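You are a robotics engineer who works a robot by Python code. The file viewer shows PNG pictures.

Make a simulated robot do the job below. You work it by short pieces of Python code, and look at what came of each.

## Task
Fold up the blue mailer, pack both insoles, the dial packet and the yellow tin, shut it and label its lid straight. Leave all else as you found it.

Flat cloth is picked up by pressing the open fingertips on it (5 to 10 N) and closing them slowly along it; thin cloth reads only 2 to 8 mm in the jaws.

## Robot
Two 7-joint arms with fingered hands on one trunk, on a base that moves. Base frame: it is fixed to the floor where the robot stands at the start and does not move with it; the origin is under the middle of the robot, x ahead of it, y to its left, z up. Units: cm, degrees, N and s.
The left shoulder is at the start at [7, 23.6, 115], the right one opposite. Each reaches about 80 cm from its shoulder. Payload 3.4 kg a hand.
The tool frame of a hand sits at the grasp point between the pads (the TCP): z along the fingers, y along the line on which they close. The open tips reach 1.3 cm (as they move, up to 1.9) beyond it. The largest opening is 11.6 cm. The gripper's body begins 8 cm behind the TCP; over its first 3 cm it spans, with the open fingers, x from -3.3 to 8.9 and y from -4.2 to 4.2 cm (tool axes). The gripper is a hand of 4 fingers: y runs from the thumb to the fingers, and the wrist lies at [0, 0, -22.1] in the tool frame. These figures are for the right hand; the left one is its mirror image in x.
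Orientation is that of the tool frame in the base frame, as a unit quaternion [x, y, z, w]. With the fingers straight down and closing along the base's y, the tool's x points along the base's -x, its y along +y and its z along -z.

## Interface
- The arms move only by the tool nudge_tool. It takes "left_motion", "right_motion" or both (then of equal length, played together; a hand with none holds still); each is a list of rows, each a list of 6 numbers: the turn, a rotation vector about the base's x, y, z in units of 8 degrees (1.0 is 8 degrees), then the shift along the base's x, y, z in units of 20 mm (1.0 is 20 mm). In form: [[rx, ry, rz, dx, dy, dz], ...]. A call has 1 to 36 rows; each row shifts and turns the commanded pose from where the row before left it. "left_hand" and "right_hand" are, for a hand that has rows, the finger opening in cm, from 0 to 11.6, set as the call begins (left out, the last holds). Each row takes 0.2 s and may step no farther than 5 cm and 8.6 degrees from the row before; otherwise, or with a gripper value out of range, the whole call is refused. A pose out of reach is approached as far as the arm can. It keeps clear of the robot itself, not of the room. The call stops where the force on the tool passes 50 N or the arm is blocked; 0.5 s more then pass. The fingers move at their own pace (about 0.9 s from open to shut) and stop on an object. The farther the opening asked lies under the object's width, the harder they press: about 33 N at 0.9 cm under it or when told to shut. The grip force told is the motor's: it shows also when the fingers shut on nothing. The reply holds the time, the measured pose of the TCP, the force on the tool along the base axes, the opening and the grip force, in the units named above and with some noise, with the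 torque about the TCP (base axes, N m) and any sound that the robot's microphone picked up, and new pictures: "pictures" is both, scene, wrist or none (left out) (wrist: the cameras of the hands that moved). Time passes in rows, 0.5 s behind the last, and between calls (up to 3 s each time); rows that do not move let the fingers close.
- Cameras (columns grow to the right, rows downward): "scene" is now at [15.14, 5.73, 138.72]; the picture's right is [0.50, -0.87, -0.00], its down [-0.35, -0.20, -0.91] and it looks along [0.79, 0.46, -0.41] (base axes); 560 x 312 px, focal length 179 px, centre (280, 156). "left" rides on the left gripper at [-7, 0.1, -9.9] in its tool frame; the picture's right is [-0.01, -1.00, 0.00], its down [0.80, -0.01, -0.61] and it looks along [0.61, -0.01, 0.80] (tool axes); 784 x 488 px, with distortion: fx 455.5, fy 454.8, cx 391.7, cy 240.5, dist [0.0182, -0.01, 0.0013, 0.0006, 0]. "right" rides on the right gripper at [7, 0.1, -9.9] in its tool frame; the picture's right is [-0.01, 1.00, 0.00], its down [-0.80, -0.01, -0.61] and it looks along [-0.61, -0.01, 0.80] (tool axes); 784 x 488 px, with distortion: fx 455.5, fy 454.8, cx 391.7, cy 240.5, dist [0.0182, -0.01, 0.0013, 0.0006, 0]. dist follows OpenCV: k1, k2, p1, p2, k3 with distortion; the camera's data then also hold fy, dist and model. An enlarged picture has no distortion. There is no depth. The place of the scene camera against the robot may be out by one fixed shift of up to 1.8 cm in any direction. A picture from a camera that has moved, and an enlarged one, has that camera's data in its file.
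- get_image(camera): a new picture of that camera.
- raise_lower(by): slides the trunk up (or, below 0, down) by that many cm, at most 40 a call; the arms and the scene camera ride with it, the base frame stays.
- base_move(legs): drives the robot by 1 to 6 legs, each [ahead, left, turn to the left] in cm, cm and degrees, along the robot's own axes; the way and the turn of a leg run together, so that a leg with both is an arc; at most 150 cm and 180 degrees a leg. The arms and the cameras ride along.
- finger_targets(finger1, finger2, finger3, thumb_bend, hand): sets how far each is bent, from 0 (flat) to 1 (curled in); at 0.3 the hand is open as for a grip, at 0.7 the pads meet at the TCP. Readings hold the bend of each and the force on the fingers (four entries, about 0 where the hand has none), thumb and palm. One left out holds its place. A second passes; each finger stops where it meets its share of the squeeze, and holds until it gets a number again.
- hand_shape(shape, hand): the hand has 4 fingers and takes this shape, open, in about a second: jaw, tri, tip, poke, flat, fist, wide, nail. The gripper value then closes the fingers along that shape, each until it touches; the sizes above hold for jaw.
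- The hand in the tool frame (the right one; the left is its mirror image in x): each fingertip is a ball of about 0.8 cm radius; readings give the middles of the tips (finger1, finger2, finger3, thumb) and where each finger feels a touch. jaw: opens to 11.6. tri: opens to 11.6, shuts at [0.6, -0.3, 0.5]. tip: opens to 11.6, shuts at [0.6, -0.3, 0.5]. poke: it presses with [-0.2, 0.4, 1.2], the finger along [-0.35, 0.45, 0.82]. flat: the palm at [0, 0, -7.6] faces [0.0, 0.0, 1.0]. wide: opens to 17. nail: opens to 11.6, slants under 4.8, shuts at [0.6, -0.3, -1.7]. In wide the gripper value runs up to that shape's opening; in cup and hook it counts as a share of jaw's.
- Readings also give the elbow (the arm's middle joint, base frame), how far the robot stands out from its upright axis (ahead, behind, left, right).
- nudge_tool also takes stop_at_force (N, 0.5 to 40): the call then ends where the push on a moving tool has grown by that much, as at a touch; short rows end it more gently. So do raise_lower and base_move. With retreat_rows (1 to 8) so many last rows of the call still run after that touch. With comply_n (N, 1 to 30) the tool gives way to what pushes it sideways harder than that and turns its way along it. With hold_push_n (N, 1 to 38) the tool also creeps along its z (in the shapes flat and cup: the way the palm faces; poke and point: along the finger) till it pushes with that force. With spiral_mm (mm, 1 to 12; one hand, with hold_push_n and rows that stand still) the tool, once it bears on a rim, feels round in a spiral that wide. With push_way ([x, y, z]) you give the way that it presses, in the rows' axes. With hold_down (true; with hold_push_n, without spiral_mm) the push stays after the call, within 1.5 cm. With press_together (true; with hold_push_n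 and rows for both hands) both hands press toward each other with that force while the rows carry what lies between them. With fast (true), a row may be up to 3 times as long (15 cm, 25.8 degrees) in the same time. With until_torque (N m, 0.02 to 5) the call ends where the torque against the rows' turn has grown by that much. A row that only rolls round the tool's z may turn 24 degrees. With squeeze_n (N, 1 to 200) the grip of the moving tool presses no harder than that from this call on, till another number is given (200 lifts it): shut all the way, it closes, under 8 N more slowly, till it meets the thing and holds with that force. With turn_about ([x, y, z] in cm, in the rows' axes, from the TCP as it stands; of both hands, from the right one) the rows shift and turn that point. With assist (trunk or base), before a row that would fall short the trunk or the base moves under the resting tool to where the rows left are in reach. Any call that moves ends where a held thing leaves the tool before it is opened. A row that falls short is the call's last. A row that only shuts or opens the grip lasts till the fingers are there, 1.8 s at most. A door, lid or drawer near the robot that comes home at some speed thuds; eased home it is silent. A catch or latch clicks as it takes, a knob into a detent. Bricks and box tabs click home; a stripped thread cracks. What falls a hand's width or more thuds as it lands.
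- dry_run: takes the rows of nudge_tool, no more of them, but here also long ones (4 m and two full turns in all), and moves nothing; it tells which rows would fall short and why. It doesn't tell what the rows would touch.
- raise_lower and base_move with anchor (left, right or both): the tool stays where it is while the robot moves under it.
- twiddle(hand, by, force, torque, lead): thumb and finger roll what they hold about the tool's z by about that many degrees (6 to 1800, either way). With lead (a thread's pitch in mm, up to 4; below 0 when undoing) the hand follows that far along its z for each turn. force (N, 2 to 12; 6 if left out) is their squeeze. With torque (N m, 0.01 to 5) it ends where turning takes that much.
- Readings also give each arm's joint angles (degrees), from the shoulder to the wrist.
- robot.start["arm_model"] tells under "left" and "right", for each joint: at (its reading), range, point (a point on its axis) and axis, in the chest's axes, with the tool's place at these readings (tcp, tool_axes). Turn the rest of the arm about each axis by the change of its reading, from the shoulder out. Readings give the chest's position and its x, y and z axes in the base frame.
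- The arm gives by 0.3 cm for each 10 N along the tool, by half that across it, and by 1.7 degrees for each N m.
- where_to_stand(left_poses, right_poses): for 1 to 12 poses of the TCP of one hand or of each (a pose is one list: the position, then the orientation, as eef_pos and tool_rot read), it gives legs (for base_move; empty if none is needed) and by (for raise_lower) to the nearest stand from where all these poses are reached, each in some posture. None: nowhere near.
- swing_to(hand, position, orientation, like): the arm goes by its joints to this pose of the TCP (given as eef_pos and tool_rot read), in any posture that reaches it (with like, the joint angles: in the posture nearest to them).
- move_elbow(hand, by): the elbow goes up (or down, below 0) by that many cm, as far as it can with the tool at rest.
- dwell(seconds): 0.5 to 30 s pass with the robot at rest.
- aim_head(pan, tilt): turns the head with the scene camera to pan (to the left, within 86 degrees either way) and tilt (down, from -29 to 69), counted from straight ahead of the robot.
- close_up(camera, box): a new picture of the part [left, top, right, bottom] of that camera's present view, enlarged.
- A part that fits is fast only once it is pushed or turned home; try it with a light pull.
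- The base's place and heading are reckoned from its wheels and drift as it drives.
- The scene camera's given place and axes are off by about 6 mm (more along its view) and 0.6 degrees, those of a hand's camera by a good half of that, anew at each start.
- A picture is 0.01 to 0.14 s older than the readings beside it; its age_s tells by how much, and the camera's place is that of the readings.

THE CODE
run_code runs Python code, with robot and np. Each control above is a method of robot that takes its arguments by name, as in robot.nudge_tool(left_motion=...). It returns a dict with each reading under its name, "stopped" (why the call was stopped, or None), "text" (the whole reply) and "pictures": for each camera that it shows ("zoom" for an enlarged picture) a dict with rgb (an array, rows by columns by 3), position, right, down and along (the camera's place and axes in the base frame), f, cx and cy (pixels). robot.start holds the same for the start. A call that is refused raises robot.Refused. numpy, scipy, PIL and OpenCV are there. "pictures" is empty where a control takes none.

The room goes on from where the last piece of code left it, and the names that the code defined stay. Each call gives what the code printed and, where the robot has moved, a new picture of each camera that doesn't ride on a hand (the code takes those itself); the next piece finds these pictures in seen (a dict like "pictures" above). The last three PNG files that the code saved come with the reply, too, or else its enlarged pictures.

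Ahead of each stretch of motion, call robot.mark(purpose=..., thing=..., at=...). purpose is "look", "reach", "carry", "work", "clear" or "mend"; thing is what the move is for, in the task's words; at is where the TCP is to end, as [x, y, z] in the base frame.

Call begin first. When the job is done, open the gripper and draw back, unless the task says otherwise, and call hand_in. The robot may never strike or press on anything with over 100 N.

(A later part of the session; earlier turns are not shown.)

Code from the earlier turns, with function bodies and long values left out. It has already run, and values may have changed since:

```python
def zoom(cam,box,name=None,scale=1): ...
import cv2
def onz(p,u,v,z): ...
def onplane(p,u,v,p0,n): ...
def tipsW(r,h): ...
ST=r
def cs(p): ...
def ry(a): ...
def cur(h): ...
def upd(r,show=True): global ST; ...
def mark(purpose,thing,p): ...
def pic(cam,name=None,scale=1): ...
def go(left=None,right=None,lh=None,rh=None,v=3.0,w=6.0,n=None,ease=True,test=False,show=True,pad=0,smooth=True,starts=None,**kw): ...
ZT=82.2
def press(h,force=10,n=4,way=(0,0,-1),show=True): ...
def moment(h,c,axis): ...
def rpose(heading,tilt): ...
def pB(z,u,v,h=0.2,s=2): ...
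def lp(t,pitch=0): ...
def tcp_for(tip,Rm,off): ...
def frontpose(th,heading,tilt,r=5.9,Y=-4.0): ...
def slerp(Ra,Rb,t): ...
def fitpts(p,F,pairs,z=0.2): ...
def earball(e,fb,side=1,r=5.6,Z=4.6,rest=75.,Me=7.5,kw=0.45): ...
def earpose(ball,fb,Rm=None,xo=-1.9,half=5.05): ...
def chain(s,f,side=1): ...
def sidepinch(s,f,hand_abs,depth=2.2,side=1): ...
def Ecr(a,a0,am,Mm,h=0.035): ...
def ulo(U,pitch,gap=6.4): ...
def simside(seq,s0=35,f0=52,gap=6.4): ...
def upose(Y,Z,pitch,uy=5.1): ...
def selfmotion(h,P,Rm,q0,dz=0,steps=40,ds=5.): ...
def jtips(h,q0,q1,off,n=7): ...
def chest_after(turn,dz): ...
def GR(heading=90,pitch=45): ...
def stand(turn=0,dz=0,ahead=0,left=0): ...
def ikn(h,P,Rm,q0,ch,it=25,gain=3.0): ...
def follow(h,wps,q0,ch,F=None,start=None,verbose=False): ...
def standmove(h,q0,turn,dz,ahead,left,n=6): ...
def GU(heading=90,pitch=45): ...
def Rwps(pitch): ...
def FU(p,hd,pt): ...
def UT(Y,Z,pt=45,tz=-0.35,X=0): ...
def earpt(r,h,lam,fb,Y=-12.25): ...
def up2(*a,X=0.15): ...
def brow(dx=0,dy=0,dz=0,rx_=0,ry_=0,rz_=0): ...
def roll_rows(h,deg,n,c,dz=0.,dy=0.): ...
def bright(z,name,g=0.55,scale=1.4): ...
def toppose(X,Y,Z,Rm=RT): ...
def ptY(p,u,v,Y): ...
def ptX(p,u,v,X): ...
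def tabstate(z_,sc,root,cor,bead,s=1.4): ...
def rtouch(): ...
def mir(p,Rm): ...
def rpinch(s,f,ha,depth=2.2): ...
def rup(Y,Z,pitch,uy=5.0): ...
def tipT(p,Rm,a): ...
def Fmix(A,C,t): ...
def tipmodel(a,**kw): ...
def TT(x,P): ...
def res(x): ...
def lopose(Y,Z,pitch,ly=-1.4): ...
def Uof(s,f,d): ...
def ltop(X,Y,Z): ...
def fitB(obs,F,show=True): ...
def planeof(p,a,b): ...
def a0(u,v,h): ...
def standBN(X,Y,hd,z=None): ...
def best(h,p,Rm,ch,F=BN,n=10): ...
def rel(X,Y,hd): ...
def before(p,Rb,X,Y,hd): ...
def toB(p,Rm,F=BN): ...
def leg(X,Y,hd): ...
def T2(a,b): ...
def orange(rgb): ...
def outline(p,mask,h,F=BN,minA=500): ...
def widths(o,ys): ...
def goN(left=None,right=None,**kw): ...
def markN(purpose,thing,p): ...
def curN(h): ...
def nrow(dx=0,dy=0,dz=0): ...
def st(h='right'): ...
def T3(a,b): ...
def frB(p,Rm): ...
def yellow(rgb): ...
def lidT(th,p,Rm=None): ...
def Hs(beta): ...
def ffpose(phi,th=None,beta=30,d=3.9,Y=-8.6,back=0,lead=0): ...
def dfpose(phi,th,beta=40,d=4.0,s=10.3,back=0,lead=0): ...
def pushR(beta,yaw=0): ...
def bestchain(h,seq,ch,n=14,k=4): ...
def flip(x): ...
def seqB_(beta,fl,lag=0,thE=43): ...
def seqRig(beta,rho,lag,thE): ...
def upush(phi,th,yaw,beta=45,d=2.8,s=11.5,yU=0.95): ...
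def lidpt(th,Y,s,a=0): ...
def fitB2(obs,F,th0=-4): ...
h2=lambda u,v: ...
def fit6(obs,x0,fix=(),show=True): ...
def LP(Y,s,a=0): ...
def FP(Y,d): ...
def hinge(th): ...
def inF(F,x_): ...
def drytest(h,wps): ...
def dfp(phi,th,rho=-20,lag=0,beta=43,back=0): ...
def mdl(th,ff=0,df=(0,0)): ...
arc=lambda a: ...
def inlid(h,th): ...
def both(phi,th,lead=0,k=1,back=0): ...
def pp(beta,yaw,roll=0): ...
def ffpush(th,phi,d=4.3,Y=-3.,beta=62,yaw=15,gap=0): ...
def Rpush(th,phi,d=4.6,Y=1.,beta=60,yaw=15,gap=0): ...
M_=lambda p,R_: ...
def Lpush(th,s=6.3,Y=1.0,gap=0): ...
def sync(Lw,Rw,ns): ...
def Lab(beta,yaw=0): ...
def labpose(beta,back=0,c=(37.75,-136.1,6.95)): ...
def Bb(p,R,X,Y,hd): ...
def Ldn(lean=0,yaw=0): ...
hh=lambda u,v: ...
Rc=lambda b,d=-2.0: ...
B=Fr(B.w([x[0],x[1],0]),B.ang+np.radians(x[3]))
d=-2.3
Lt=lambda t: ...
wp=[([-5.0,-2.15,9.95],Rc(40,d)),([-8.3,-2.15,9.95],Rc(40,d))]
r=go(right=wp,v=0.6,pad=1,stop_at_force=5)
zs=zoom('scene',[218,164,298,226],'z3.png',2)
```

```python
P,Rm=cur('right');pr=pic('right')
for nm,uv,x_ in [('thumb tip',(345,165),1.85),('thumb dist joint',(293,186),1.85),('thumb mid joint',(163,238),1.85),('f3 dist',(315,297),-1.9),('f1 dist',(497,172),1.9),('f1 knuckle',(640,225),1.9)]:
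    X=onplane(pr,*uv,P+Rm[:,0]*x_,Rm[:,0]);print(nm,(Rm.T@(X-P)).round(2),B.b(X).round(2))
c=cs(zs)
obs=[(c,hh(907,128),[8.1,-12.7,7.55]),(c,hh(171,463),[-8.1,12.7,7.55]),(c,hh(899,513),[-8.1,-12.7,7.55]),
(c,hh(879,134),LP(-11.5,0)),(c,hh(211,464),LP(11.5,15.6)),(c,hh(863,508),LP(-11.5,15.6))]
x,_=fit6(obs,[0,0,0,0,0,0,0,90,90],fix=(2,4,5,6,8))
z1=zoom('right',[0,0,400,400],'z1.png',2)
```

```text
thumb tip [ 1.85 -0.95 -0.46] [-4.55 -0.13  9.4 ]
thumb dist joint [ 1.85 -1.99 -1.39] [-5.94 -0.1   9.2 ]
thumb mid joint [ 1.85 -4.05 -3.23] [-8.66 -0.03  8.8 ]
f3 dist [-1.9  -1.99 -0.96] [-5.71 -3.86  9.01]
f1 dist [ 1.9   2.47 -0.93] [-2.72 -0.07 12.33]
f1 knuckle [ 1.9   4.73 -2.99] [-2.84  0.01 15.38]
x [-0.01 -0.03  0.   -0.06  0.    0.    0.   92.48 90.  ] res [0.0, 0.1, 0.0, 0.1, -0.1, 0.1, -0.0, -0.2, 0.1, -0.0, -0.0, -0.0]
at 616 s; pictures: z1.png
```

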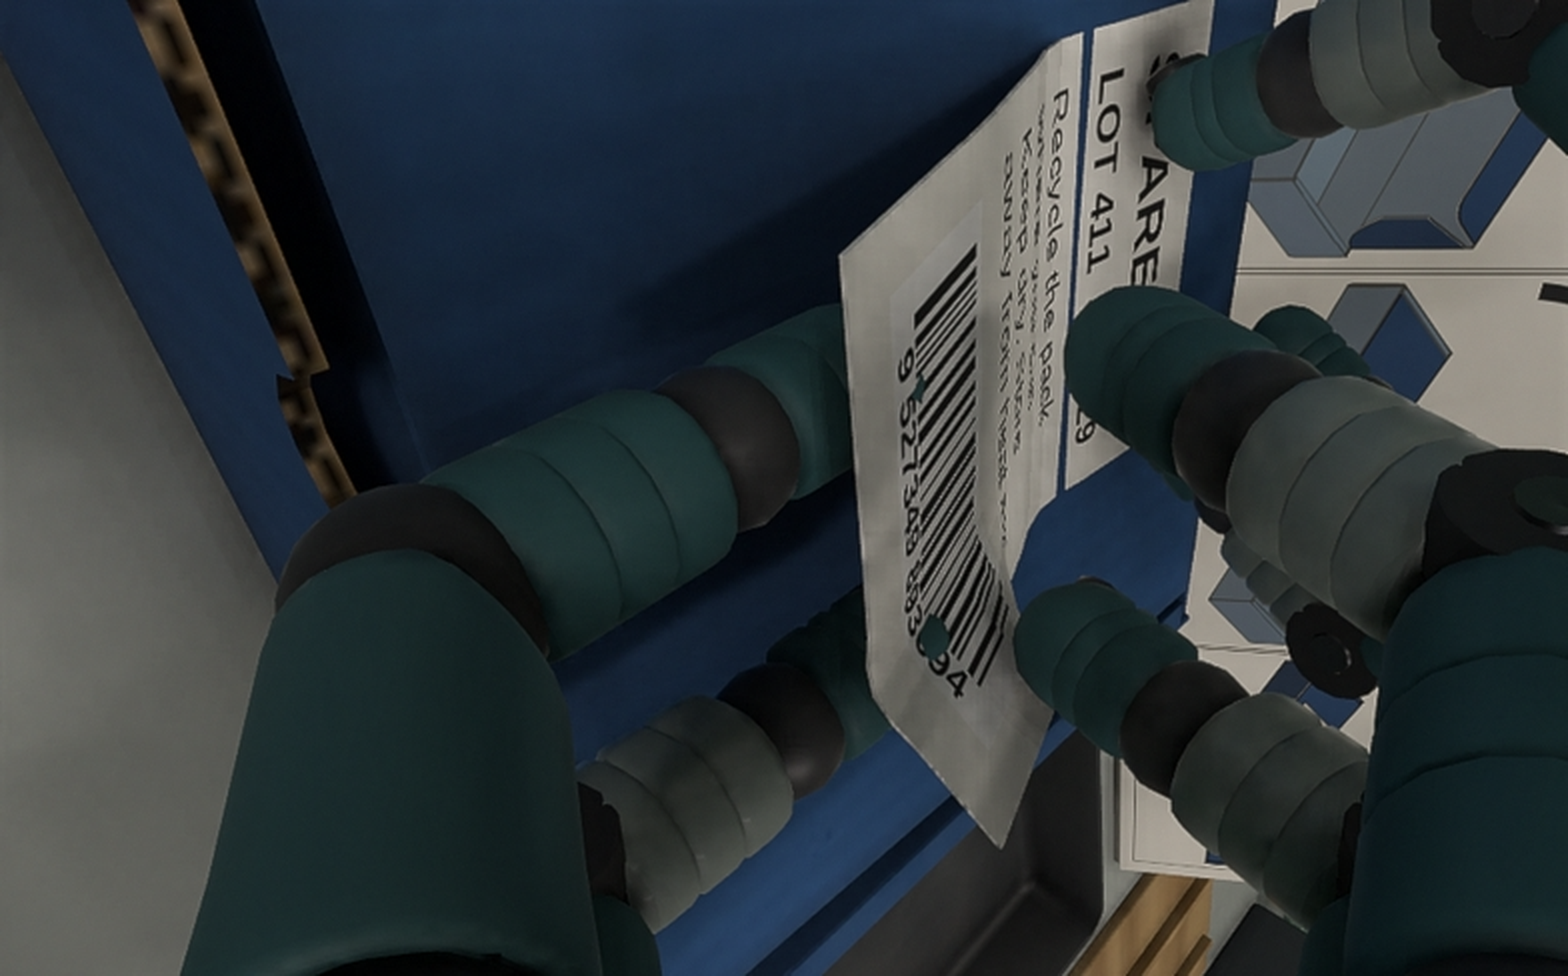

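```python
mark('work','label',B.b(cur('left')[0]))
r=press('left',20,n=4,show=False)
wp=[([-5.0,-2.1,10.0],Rc(40,d)),([-7.6,-2.1,10.0],Rc(40,d))]
mark('clear','label',wp[-1][0])
r=go(right=wp,v=0.3,pad=1,stop_at_force=9)
pl=pic('left','l.png');pr=pic('right','r.png');zs=zoom('scene',[218,164,298,226],'z3.png',2)
```

```text
t 619.0 stopped: stopped in row 6 (right hand): the force on the tool changed by as much as was asked; the commanded pose now lies on the row's line, as far along as the tool got | chest z 130.4
left tcp [ 5.65 -2.13  9.02] z [ 0.13 -0.   -0.99] y [ 0.  1. -0.] F [-0.06  0.21 20.1 ] gap 3.52 grip 0.0 ff [0.1, 9.9, 9.6, 0.1, 0.1, 0.0] q [ 46.   4. -50.  65.  31. -89. 127.]
right tcp [-4.1  -2.22 10.15] z [ 0.77 -0.03 -0.64] y [ 0.64 -0.    0.77] F [ 1.19  0.4  -0.1 ] gap 2.36 grip 0.1 ff [0.0, 0.0, 0.3, 0.1, 0.0, 0.0] q [ 16.  -1. -66.  92. -33. -84.  71.]
   > left_touch: [-, [2.33, 2.83, 1.33], [2.22, -2.65, 1.29], -]
   > right_touch: [-, -, [-2.08, -0.25, 0.12], -]
   > right joints allow a turn about the tool's z of: [50.0, -310.0]
   > stopped in row 6 (right hand): the force on the tool changed by as much as was asked; the commanded pose now lies on the row's line, as far along as the tool got
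at 619 s; pictures: scene, l.png, r.png, z3.png
```

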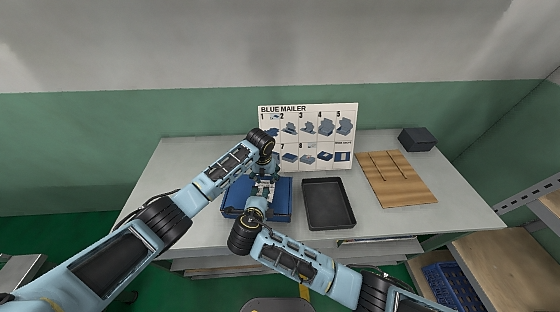

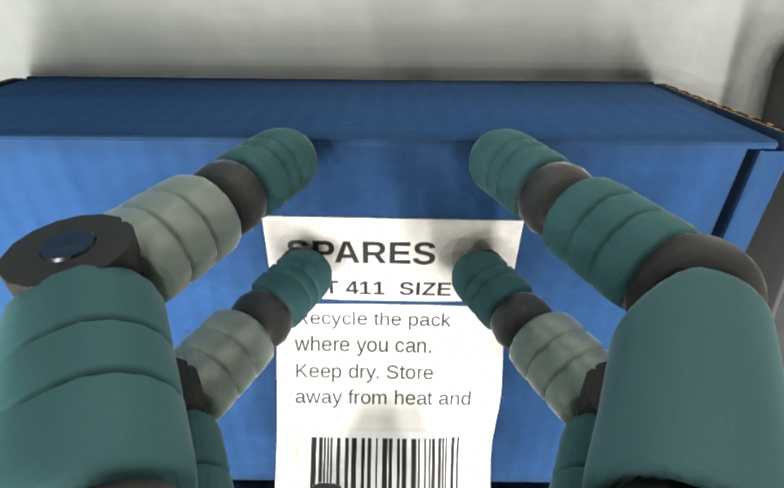

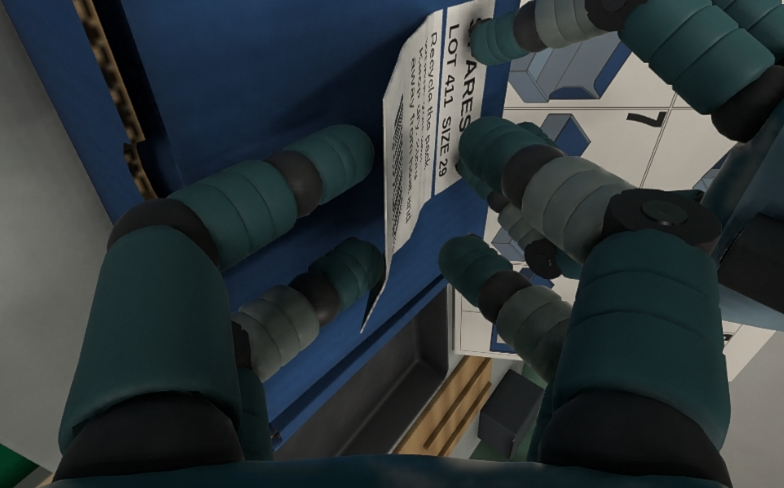

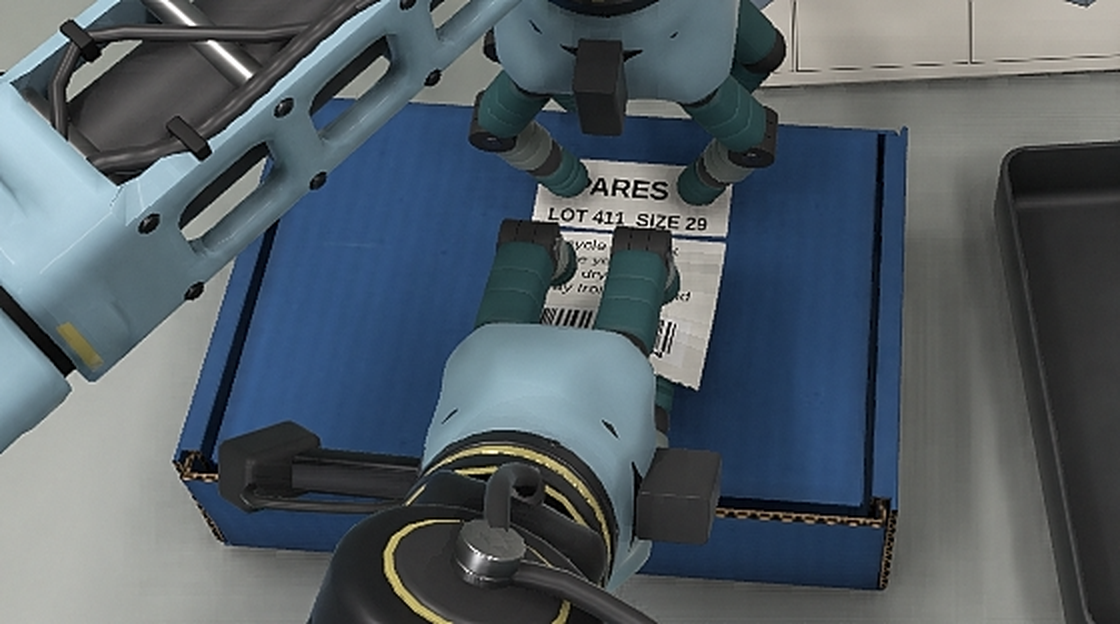

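```python
wp=[([-5.5,-2.15,10.1],Rc(40,d)),([-7.6,-2.15,10.1],Rc(40,d))]
r=go(right=wp,v=0.3,pad=1,stop_at_force=9)
pl=pic('left','l.png');pr=pic('right','r.png');zs=zoom('scene',[218,164,298,226],'z3.png',2)
```

```text
t 622.5 stopped: None | chest z 130.4
left tcp [ 5.65 -2.12  9.03] z [ 0.13 -0.   -0.99] y [ 0.  1. -0.] F [-0.51  0.59 20.  ] gap 3.56 grip 0.1 ff [0.0, 9.9, 9.9, 0.0, 0.0, 0.0] q [ 46.   4. -50.  65.  31. -89. 127.]
right tcp [-7.58 -2.2  10.19] z [ 0.77 -0.05 -0.64] y [0.64 0.   0.77] F [ 0.28 -0.15 -0.6 ] gap 3.39 grip 0.1 ff [0.0, 0.0, 0.1, 0.0, 0.0, 0.0] q [ 13.  -1. -69.  95. -37. -87.  72.]
   > left_touch: [-, [2.32, 2.81, 1.43], [2.31, -2.75, 1.25], -]
   > right joints allow a turn about the tool's z of: [60.0, -310.0]
at 622 s; pictures: scene, l.png, r.png, z3.png
```

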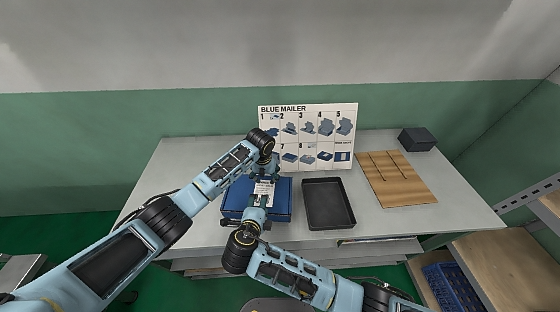

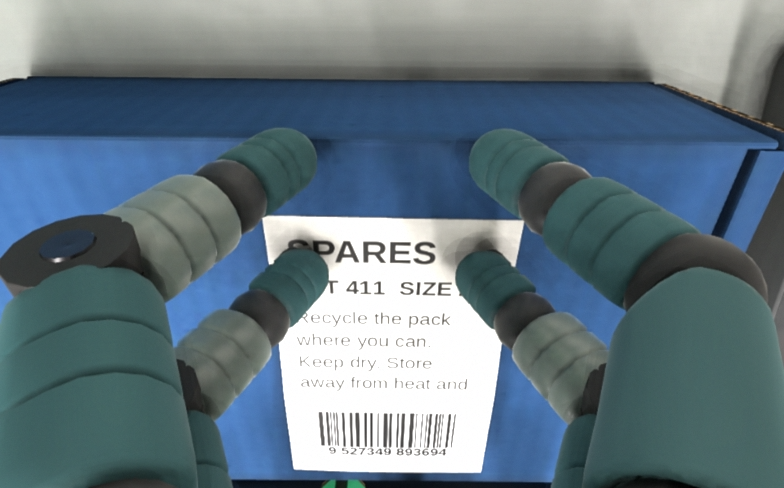

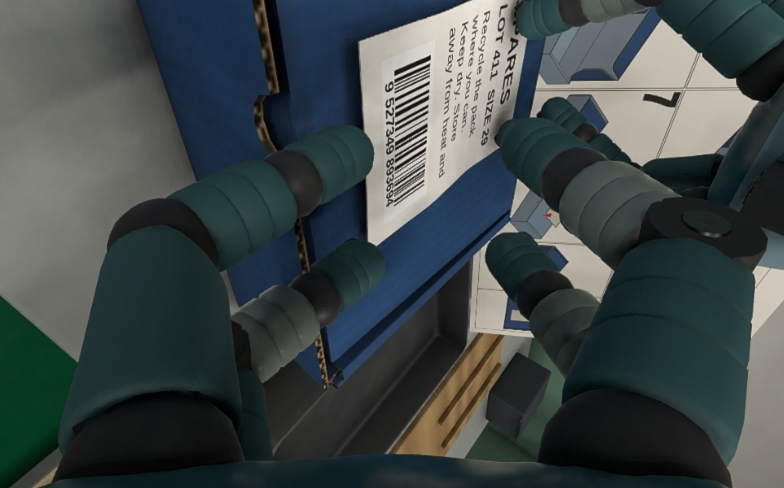

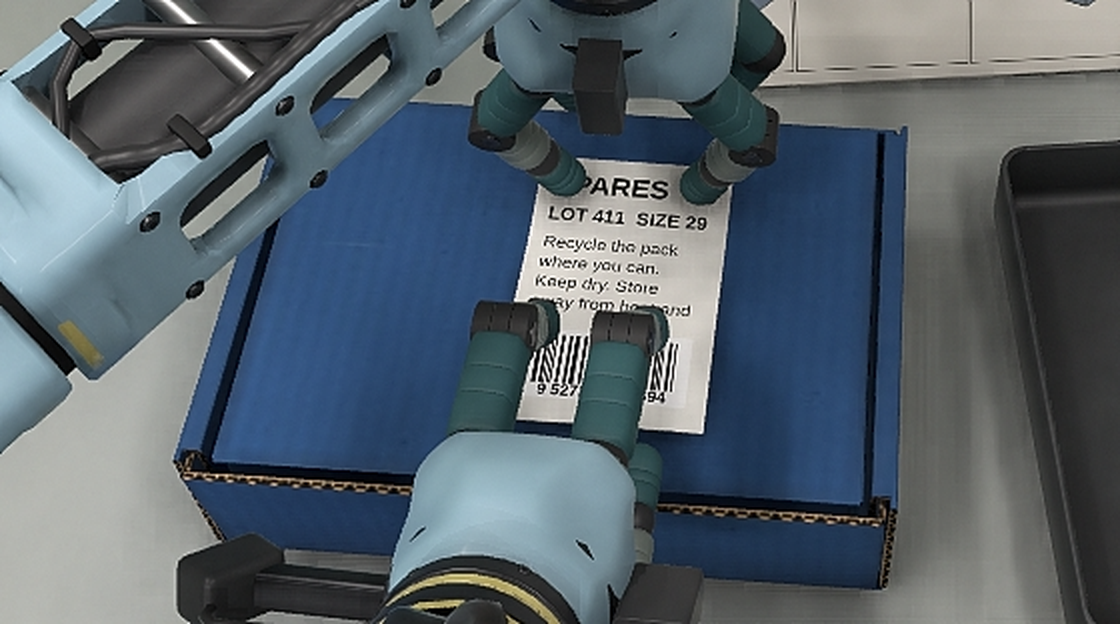

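```python
c=cs(zs)
print('label',[B.b(onz(c,*hh(*uv),ZT+Z)).round(2).tolist() for uv,Z in [((705,434),7.3),((517,421),7.3),((727,215),7.45)]])
wpR=[([-10,-2.2,10.8],Rc(40,d)),([-14,-2.2,12.0],Rc(40,d))]
print(drytest('right',wpR))
mark('clear','label',wpR[-1][0])
r=go(right=wpR,v=2.0,show=False)
lidZ=lambda X: 7.5-(7.95-X)*np.tan(np.radians(2.0))
def Lp(X,gap=0,t=2.0): return (np.array([X,-2.0,lidZ(X)+1.35+gap]),Lt(t))
mark('work','label',Lp(2.0)[0])
p0=B.b(cur('left')[0])
r=go(left=[(p0+[0,0,1.3],Lt(7)),Lp(3.2,1.4,4),Lp(2.0,1.1),Lp(2.0,0.5)],lh=0.2,v=1.0,w=4,show=False)
r=press('left',18,n=6)
pl=pic('left','l.png');pr=pic('right','r.png')
```

```text
label [[-5.55, -5.82, 7.3], [-5.53, 0.96, 7.3], [3.55, -5.79, 7.45]]
every row is in reach
t 627.5 stopped: None | chest z 130.39
left tcp [ 1.97 -1.91  8.58] z [ 0.05  0.01 -1.  ] y [0.   1.   0.01] F [ 0.37  0.95 17.8 ] gap 0.0 grip 13.6 ff [0.0, 0.1, 0.0, 0.0, 0.0, 0.0] q [ 42.   6. -49.  71.  32. -96. 128.]
right tcp [-13.98  -1.95  12.06] z [ 0.76 -0.05 -0.65] y [0.65 0.   0.76] F [ 0.24 -0.35 -0.1 ] gap 3.39 grip 0.0 ff [0.0, 0.0, 0.0, 0.0, 0.1, 0.0] q [  8.   0. -75. 103. -42. -95.  73.]
   > left joints allow a turn about the tool's z of: [310.0, -60.0]
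at 628 s; pictures: scene, l.png, r.png
```

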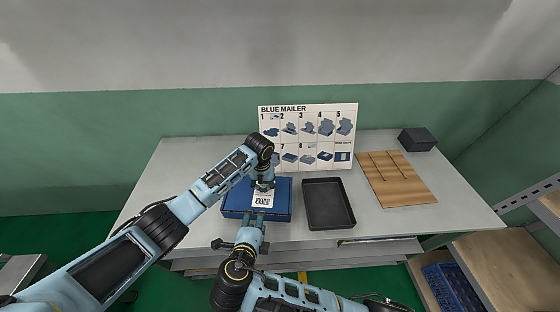

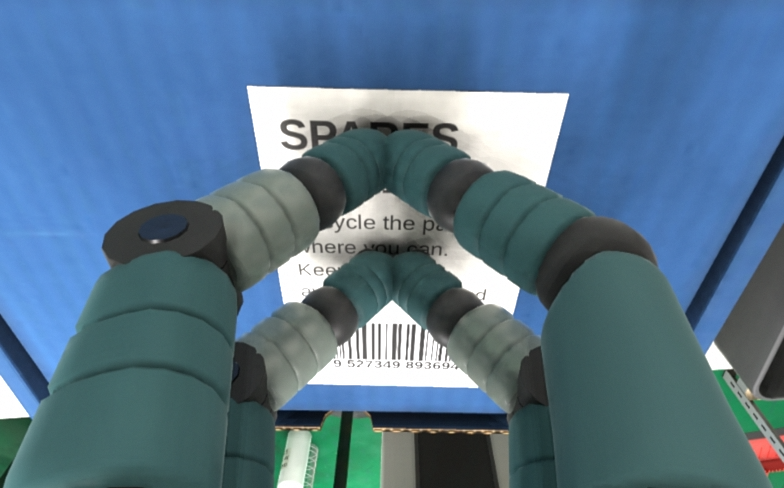

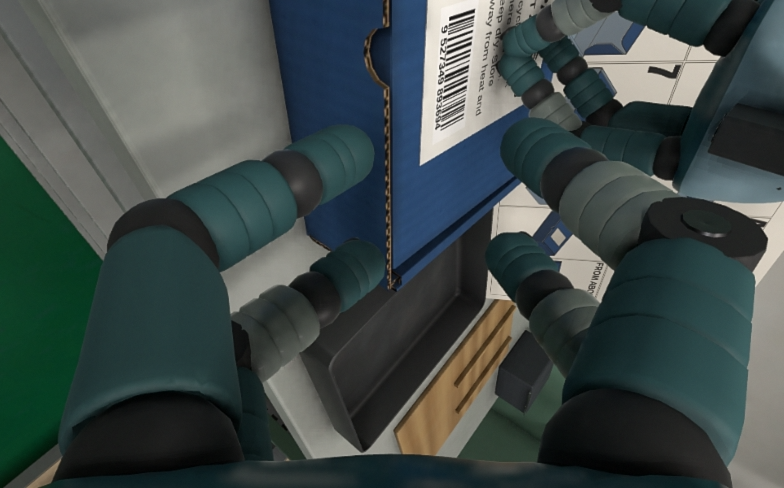

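```python
print({k:v for k,v in ST.items() if k.startswith('left_') and k[5:] in ('force','wrist_torque','fingertips','touch','mean force','bend')})
print([B.b(t).round(2).tolist() for t in tipsW(ST,'left')])
z1=zoom('right',[400,0,640,150],'z1.png',1)
z2=zoom('left',[220,60,600,400],'z2.png',1)
```

```text
{'left_force': [0.2, 1.0, 17.8], 'left_mean force': [0.12, 1.55, 15.88], 'left_wrist_torque': [0.05, 0.15, 0.05], 'left_bend': [0.71, 0.71, 0.71, 0.7], 'left_fingertips': [[-1.94, 0.75, 0.4], [1.93, 0.48, 0.4], [1.91, -0.57, 0.39], [-1.89, -0.27, 0.39]]}
[[3.93, -1.16, 8.28], [0.07, -1.42, 8.1], [0.08, -2.47, 8.1], [3.88, -2.18, 8.27]]
at 628 s; pictures: z1.png, z2.png
```

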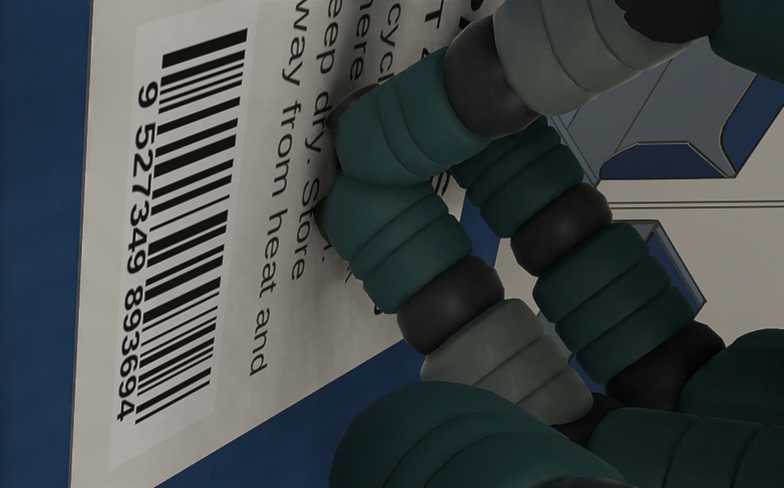

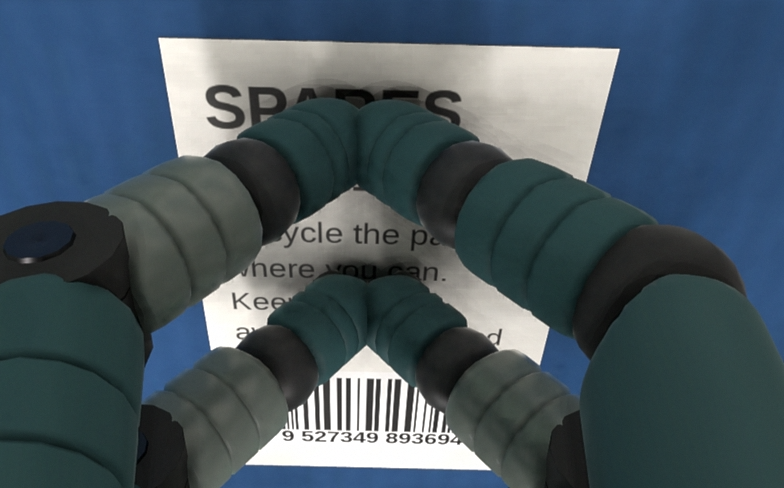

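```python
p0=B.b(cur('left')[0])
mark('work','label',Lp(-1.8)[0])
r=go(left=[Lp(1.9,1.0),Lp(0,1.3),Lp(-1.7,0.9),Lp(-1.8,0.35)],v=1.0,w=4,show=False)
r=press('left',18,n=6)
print(ST['left_wrist_torque'])
pl=pic('left','l.png');pr=pic('right','r.png')
```

```text
t 630.7 stopped: None | chest z 130.5
left tcp [-1.63 -1.86  8.55] z [ 0.04 -0.   -1.  ] y [ 0.  1. -0.] F [ 1.01  3.48 18.7 ] gap 0.0 grip 14.3 ff [0.0, 0.1, 0.0, 0.0, 0.0, 0.0] q [ 36.  10. -48.  83.  32. -99. 132.]
right tcp [-13.96  -1.91  12.03] z [ 0.76 -0.04 -0.65] y [0.65 0.   0.76] F [0.21 0.06 0.4 ] gap 3.39 grip 0.0 ff [0.1, 0.0, 0.0, 0.0, 0.1, 0.0] q [  8.   0. -75. 103. -42. -95.  73.]
   > left joints allow a turn about the tool's z of: [320.0, -50.0]
[0.13, -0.13, 0.02]
at 631 s; pictures: scene, l.png, r.png
```

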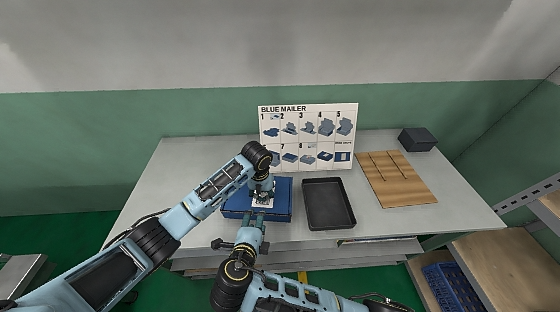

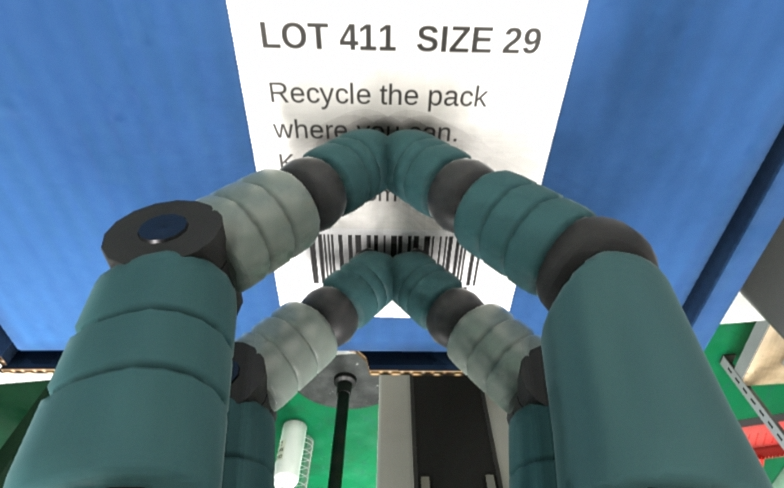

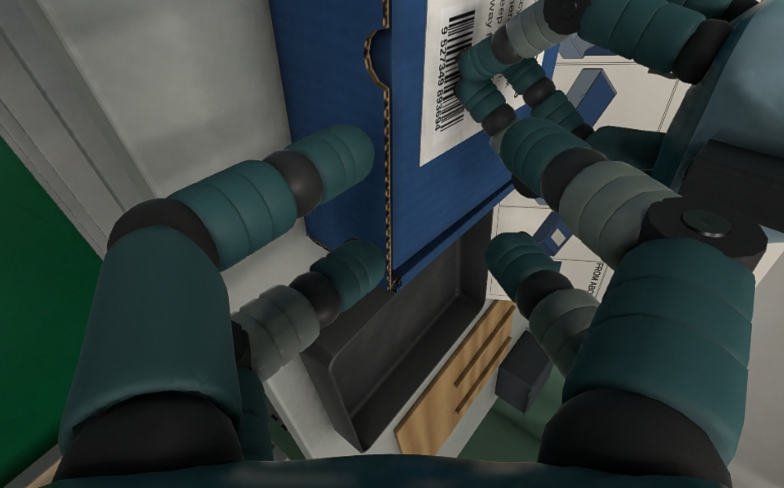

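```python
mark('work','label',Lp(-1.9)[0])
r=go(left=[Lp(-1.8,1.0,2.4)],n=2,ease=False,show=False)
r=go(left=[Lp(-1.9,1.0,2.4),Lp(-1.9,0.45,2.4)],lh=3.4,n=4,show=False)
r=press('left',22,n=7)
print(ST['left_wrist_torque'],[B.b(t).round(2).tolist() for t in tipsW(ST,'left')])
pl=pic('left','l.png');pr=pic('right','r.png')
```

```text
t 635.1 stopped: None | chest z 130.52
left tcp [-1.78 -1.96  8.54] z [ 0.03  0.   -1.  ] y [-0.  1.  0.] F [ 1.33  1.8  22.3 ] gap 3.47 grip 0.0 ff [0.3, 9.0, 10.6, 0.0, 2.0, 0.1] q [  36.   10.  -48.   83.   31. -100.  132.]
right tcp [-13.99  -2.05  11.87] z [ 0.76 -0.05 -0.65] y [0.65 0.   0.76] F [-0.13 -0.18  0.3 ] gap 3.39 grip 0.1 ff [0.0, 0.0, 0.1, 0.0, 0.1, 0.0] q [  8.   0. -75. 103. -42. -95.  73.]
   > left_touch: [-, [1.99, 2.69, 1.35], [2.07, -2.62, 1.33], [-1.63, -2.69, 1.42]]
   > left joints allow a turn about the tool's z of: [320.0, -50.0]
[-0.12, 0.37, -0.03] [[0.09, 0.56, 8.22], [-3.66, 0.61, 8.06], [-3.66, -4.42, 8.08], [0.13, -4.48, 8.08]]
at 635 s; pictures: scene, l.png, r.png
```

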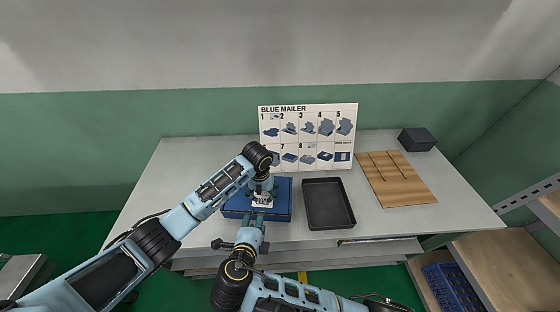

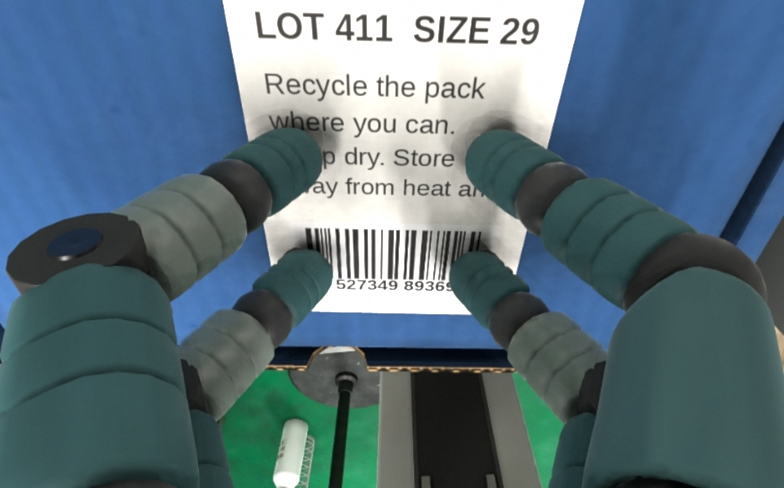

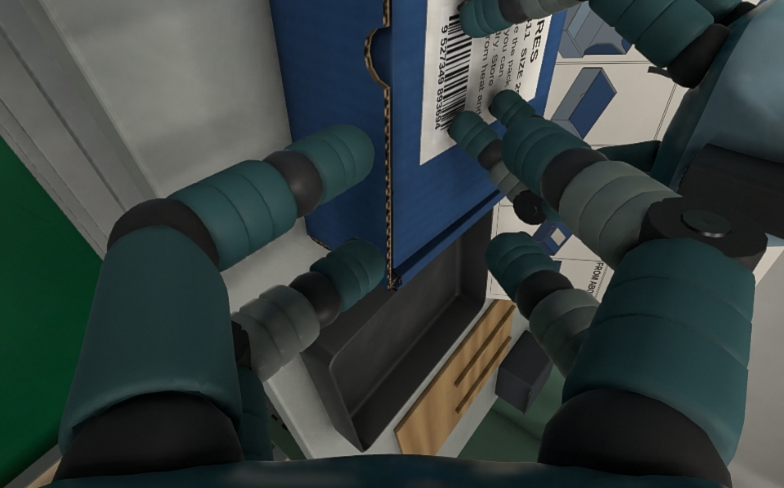

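```python
ax=B.wR(np.eye(3))[:,1]
rows=[[float(a) for a in ax*1.0/8]+[0.,0.,0.]]*3+[[0.]*6]*4
r=upd(robot.nudge_tool(left_motion=rows,hold_push_n=20,push_way=[0,0,-1],hold_down=True),True)
print(ST['left_wrist_torque'])
pl=pic('left','l.png')
```

```text
t 637.2 stopped: None | chest z 130.52
left tcp [-1.75 -2.19  8.65] z [ 0.01 -0.   -1.  ] y [ 0.  1. -0.] F [-1.24  1.03 19.7 ] gap 3.41 grip 0.0 ff [9.6, 0.1, 0.0, 0.1, 10.4, 0.1] q [  37.    8.  -48.   81.   32. -100.  131.]
right tcp [-14.02  -2.06  11.89] z [ 0.76 -0.05 -0.65] y [0.65 0.   0.76] F [-0.16  0.23 -0.2 ] gap 3.39 grip 0.0 ff [0.0, 0.0, 0.1, 0.0, 0.1, 0.1] q [  8.   0. -75. 104. -42. -95.  73.]
   > left_touch: [[-2.33, 2.75, 1.28], -, -, [-2.31, -2.62, 1.33]]
   > left joints allow a turn about the tool's z of: [320.0, -60.0]
[0.12, -0.45, -0.02]
at 637 s; pictures: scene, l.png
```

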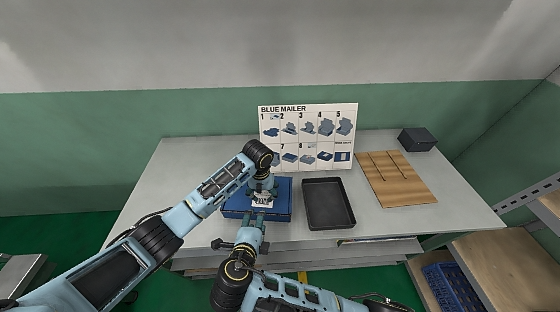

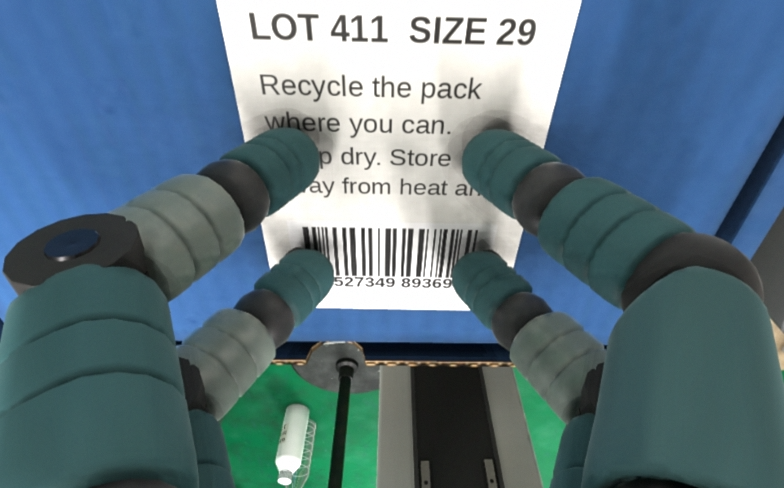

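```python
p0=B.b(cur('left')[0])
mark('clear','label',[2,16,22])
r=go(left=[(p0+[0,0,2.0],Lt(0)),([1.5,-1.0,17.5],Lt(0))],v=2.2,pad=1)
pl=pic('left','l.png');pr=pic('right','r.png');zs=zoom('scene',[218,164,298,226],'z3.png',2)
```

```text
t 639.0 stopped: None | chest z 130.35
left tcp [ 1.4  -0.77 16.48] z [-0.02 -0.   -1.  ] y [-0.01  1.   -0.  ] F [-0.03 -0.2  -0.6 ] gap 3.45 grip 0.1 ff [0.0, 0.0, 0.0, 0.0, 0.0, 0.1] q [  46.    6.  -42.   79.   36. -111.  129.]
right tcp [-14.02  -1.99  11.86] z [ 0.76 -0.04 -0.65] y [0.65 0.   0.76] F [ 0.19 -0.64 -0.5 ] gap 3.39 grip 0.0 ff [0.0, 0.0, 0.1, 0.0, 0.1, 0.1] q [  8.   0. -75. 104. -42. -96.  73.]
   > left joints allow a turn about the tool's z of: [310.0, -50.0]
at 639 s; pictures: scene, l.png, r.png, z3.png
```

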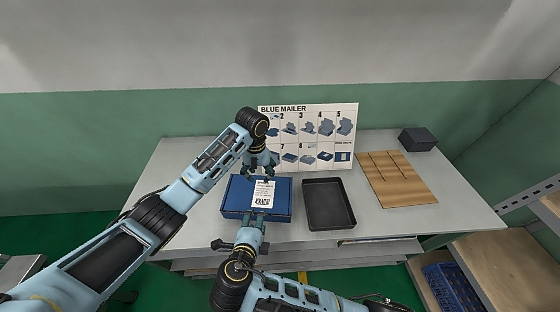

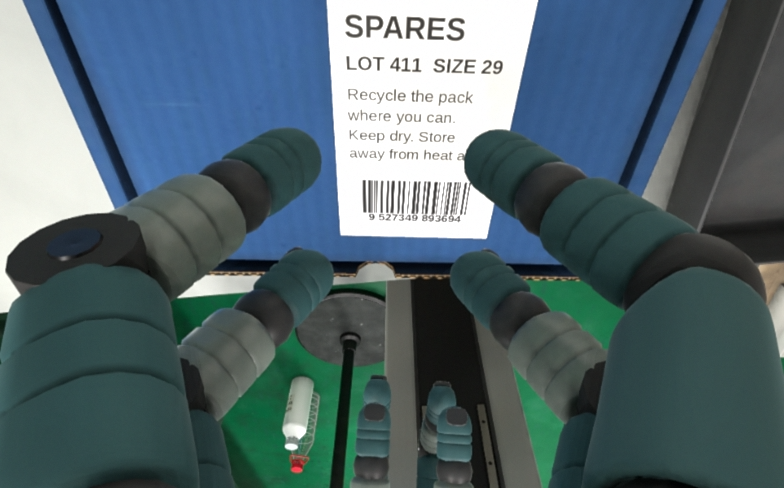

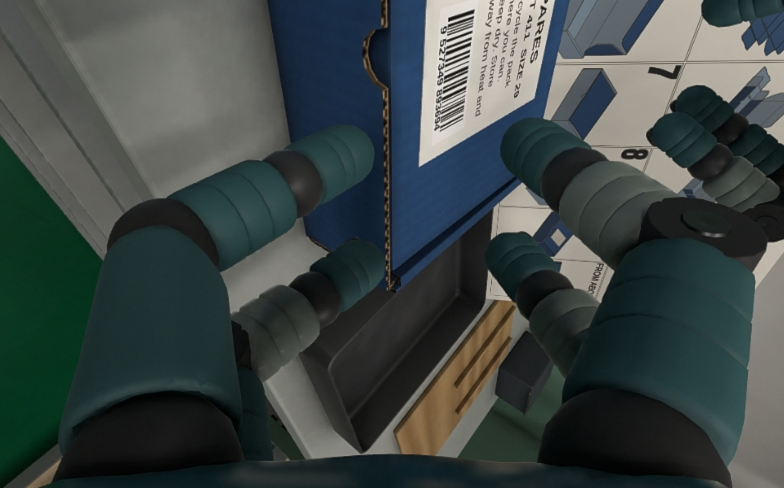

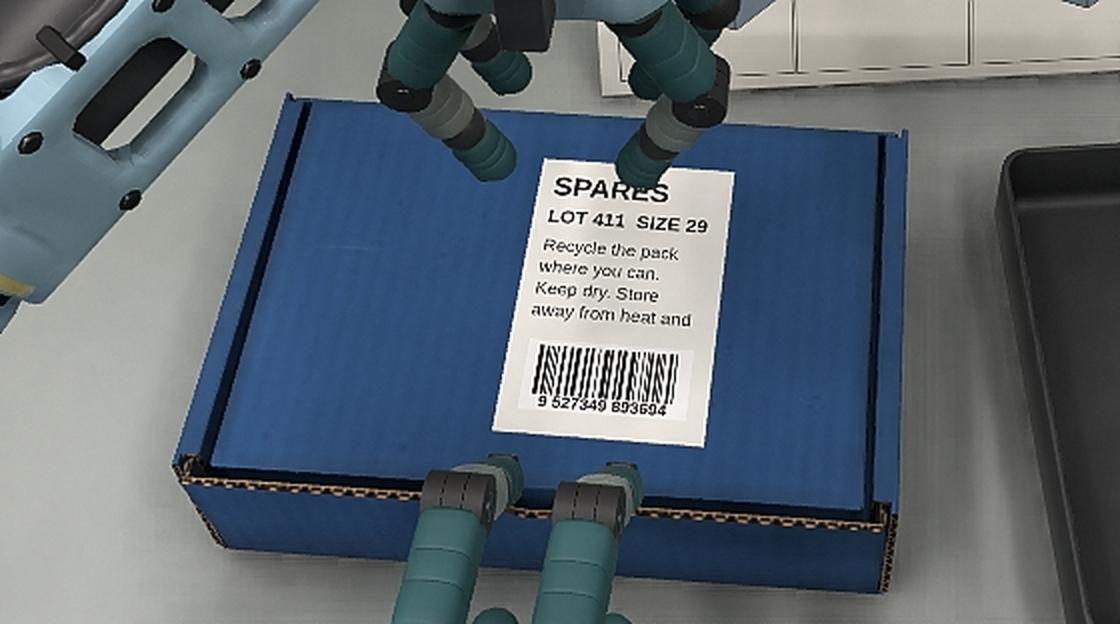

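```python
c=cs(zs)
src=np.float32([[313,102],[880,136],[864,511],[211,467]]);dst=np.float32([[7.8,11.5],[7.8,-11.5],[-7.8,-11.5],[-7.8,11.5]])
H=cv2.getPerspectiveTransform(src,dst)
q=cv2.perspectiveTransform(np.float32([[[543,158],[735,171],[704,447],[492,431]]]),H)[0];print(q.round(2),'centre',q.mean(0).round(2))
print('yaw',np.degrees(np.arctan2(*(q[0]-q[3])[::-1])).round(2),np.degrees(np.arctan2(*(q[1]-q[2])[::-1])).round(2))
obs=[(c,hh(288,93),[8.1,12.7,7.55]),(c,hh(907,130),[8.1,-12.7,7.55]),(c,hh(171,465),[-8.1,12.7,7.55]),(c,hh(899,516),[-8.1,-12.7,7.55]),
(c,hh(313,102),LP(11.5,0)),(c,hh(880,136),LP(-11.5,0)),(c,hh(211,467),LP(11.5,15.6)),(c,hh(864,511),LP(-11.5,15.6))]
x,_=fit6(obs,[0,0,0,0,0,0,0,90,90],fix=(2,4,5,6,8))
z1=zoom('right',[330,0,610,180],'z1.png',2)
z2=zoom('scene',[246,174,282,216],'z2.png',2)
```

```text
[[ 5.8   1.8 ]
 [ 5.74 -5.84]
 [-5.84 -5.73]
 [-5.77  1.87]] centre [-0.02 -1.97]
yaw -0.35 -0.56
x [-0.03 -0.    0.    0.02  0.    0.    0.   92.47 90.  ] res [-0.0, 0.1, 0.0, 0.0, 0.0, 0.1, -0.1, 0.1, 0.1, -0.1, -0.1, -0.2, 0.1, -0.0, -0.1, -0.0]
at 639 s; pictures: z1.png, z2.png
```

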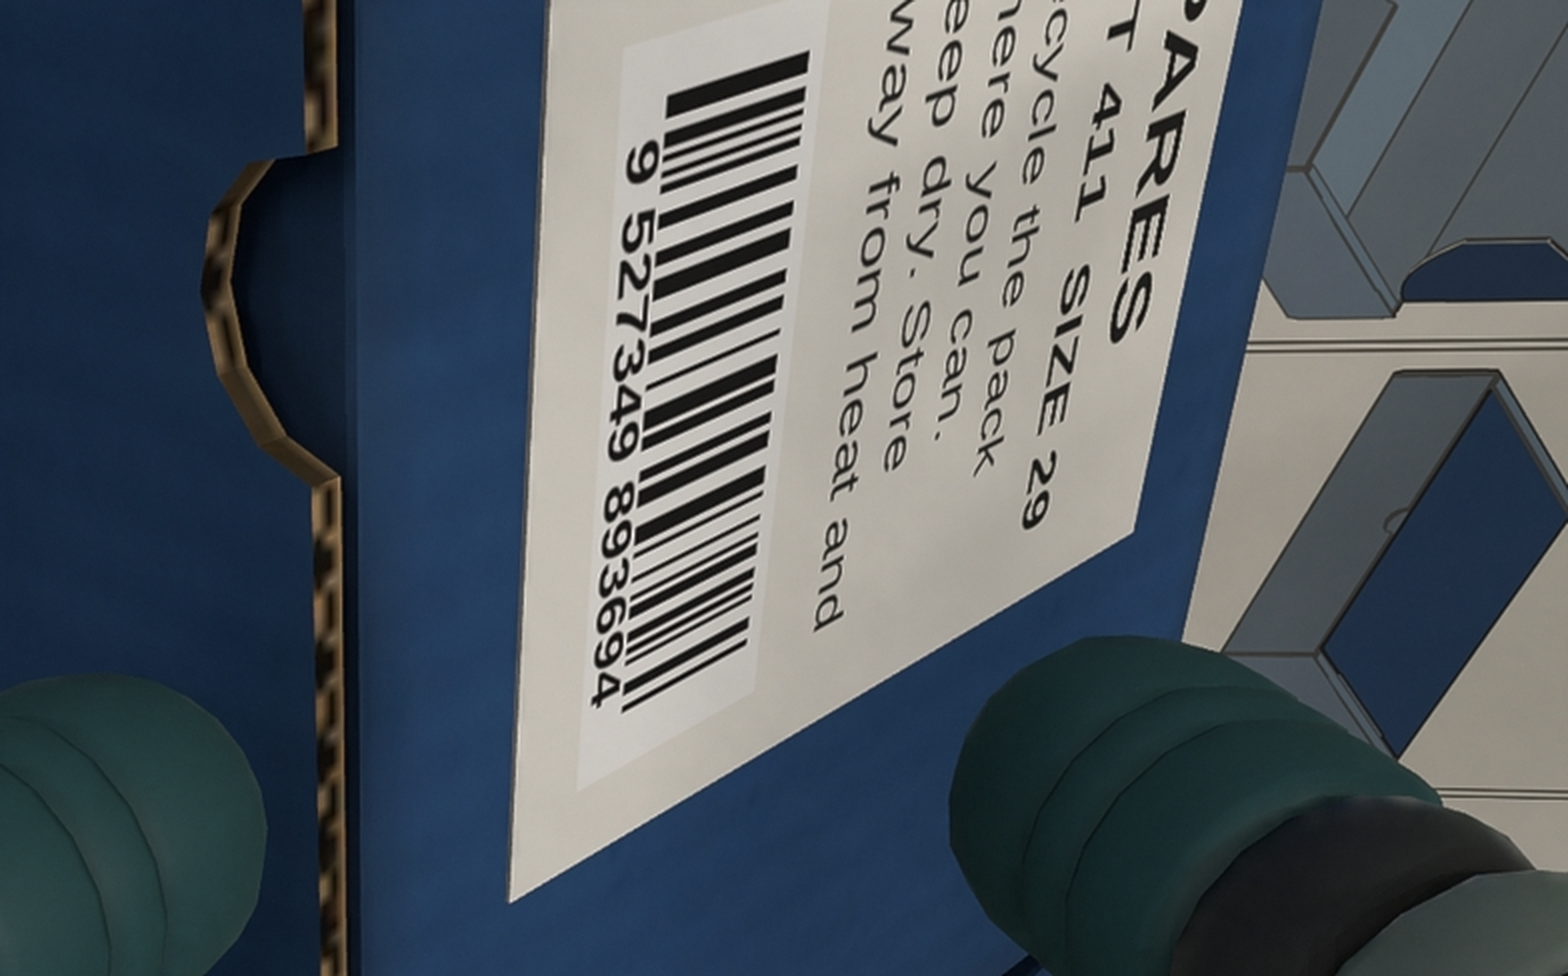

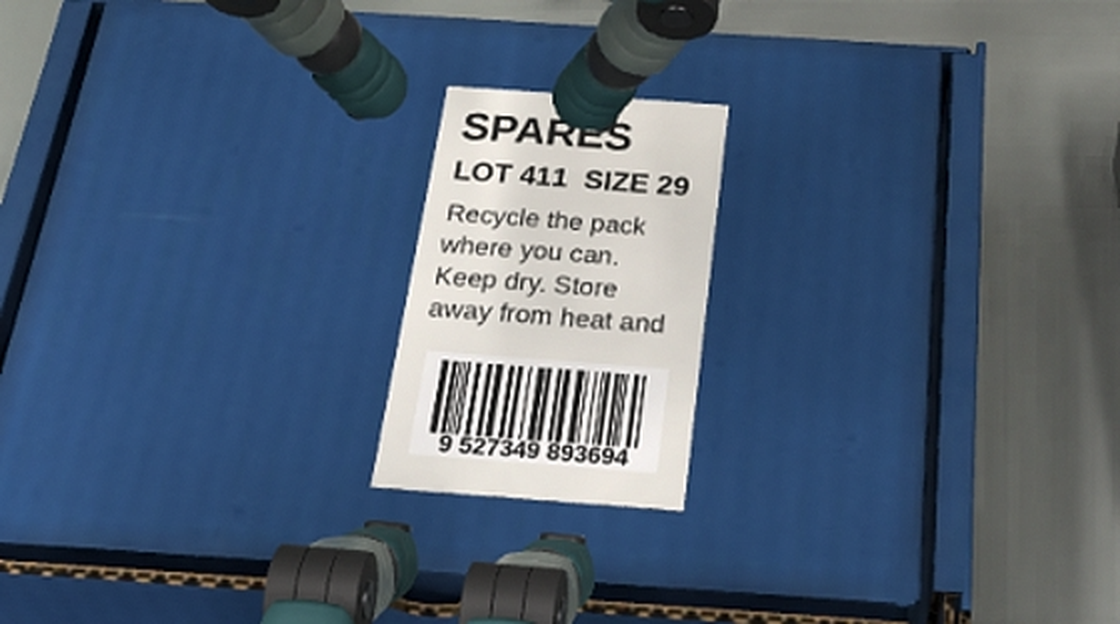

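```python
wl=[([0.5,8,20],Ldn(15)@ry(0)),([-3,21,23],ry(-15)@Ldn(25))]
wr=[([-14.5,-9,17],Lab(36)),([-14.5,-22,22],Lab(30))]
go(left=wl,right=wr,test=True)
```

```text
10 rows; right hand would fall short: row 5, 6, 7, 8, 9, 10 (row 5: the arm would meet the robot's body; short by 1.0 cm and 0.0 degrees; the last pose is in reach with the trunk moved by 5.0 cm; with assist the robot looks for a place from which the rows are in reach)
left fingertips at the last pose, as now bent (base frame): [[46.4, 82.7, 104.3], [42.8, 82.1, 103.3], [43.0, 77.5, 105.4], [46.6, 78.2, 106.4]]
right fingertips at the last pose, as now bent (base frame): [[42.4, 38.1, 107.3], [43.1, 34.4, 107.2], [40.4, 34.0, 103.4], [39.8, 37.6, 103.1]]
at 639 s; pictures: scene
```

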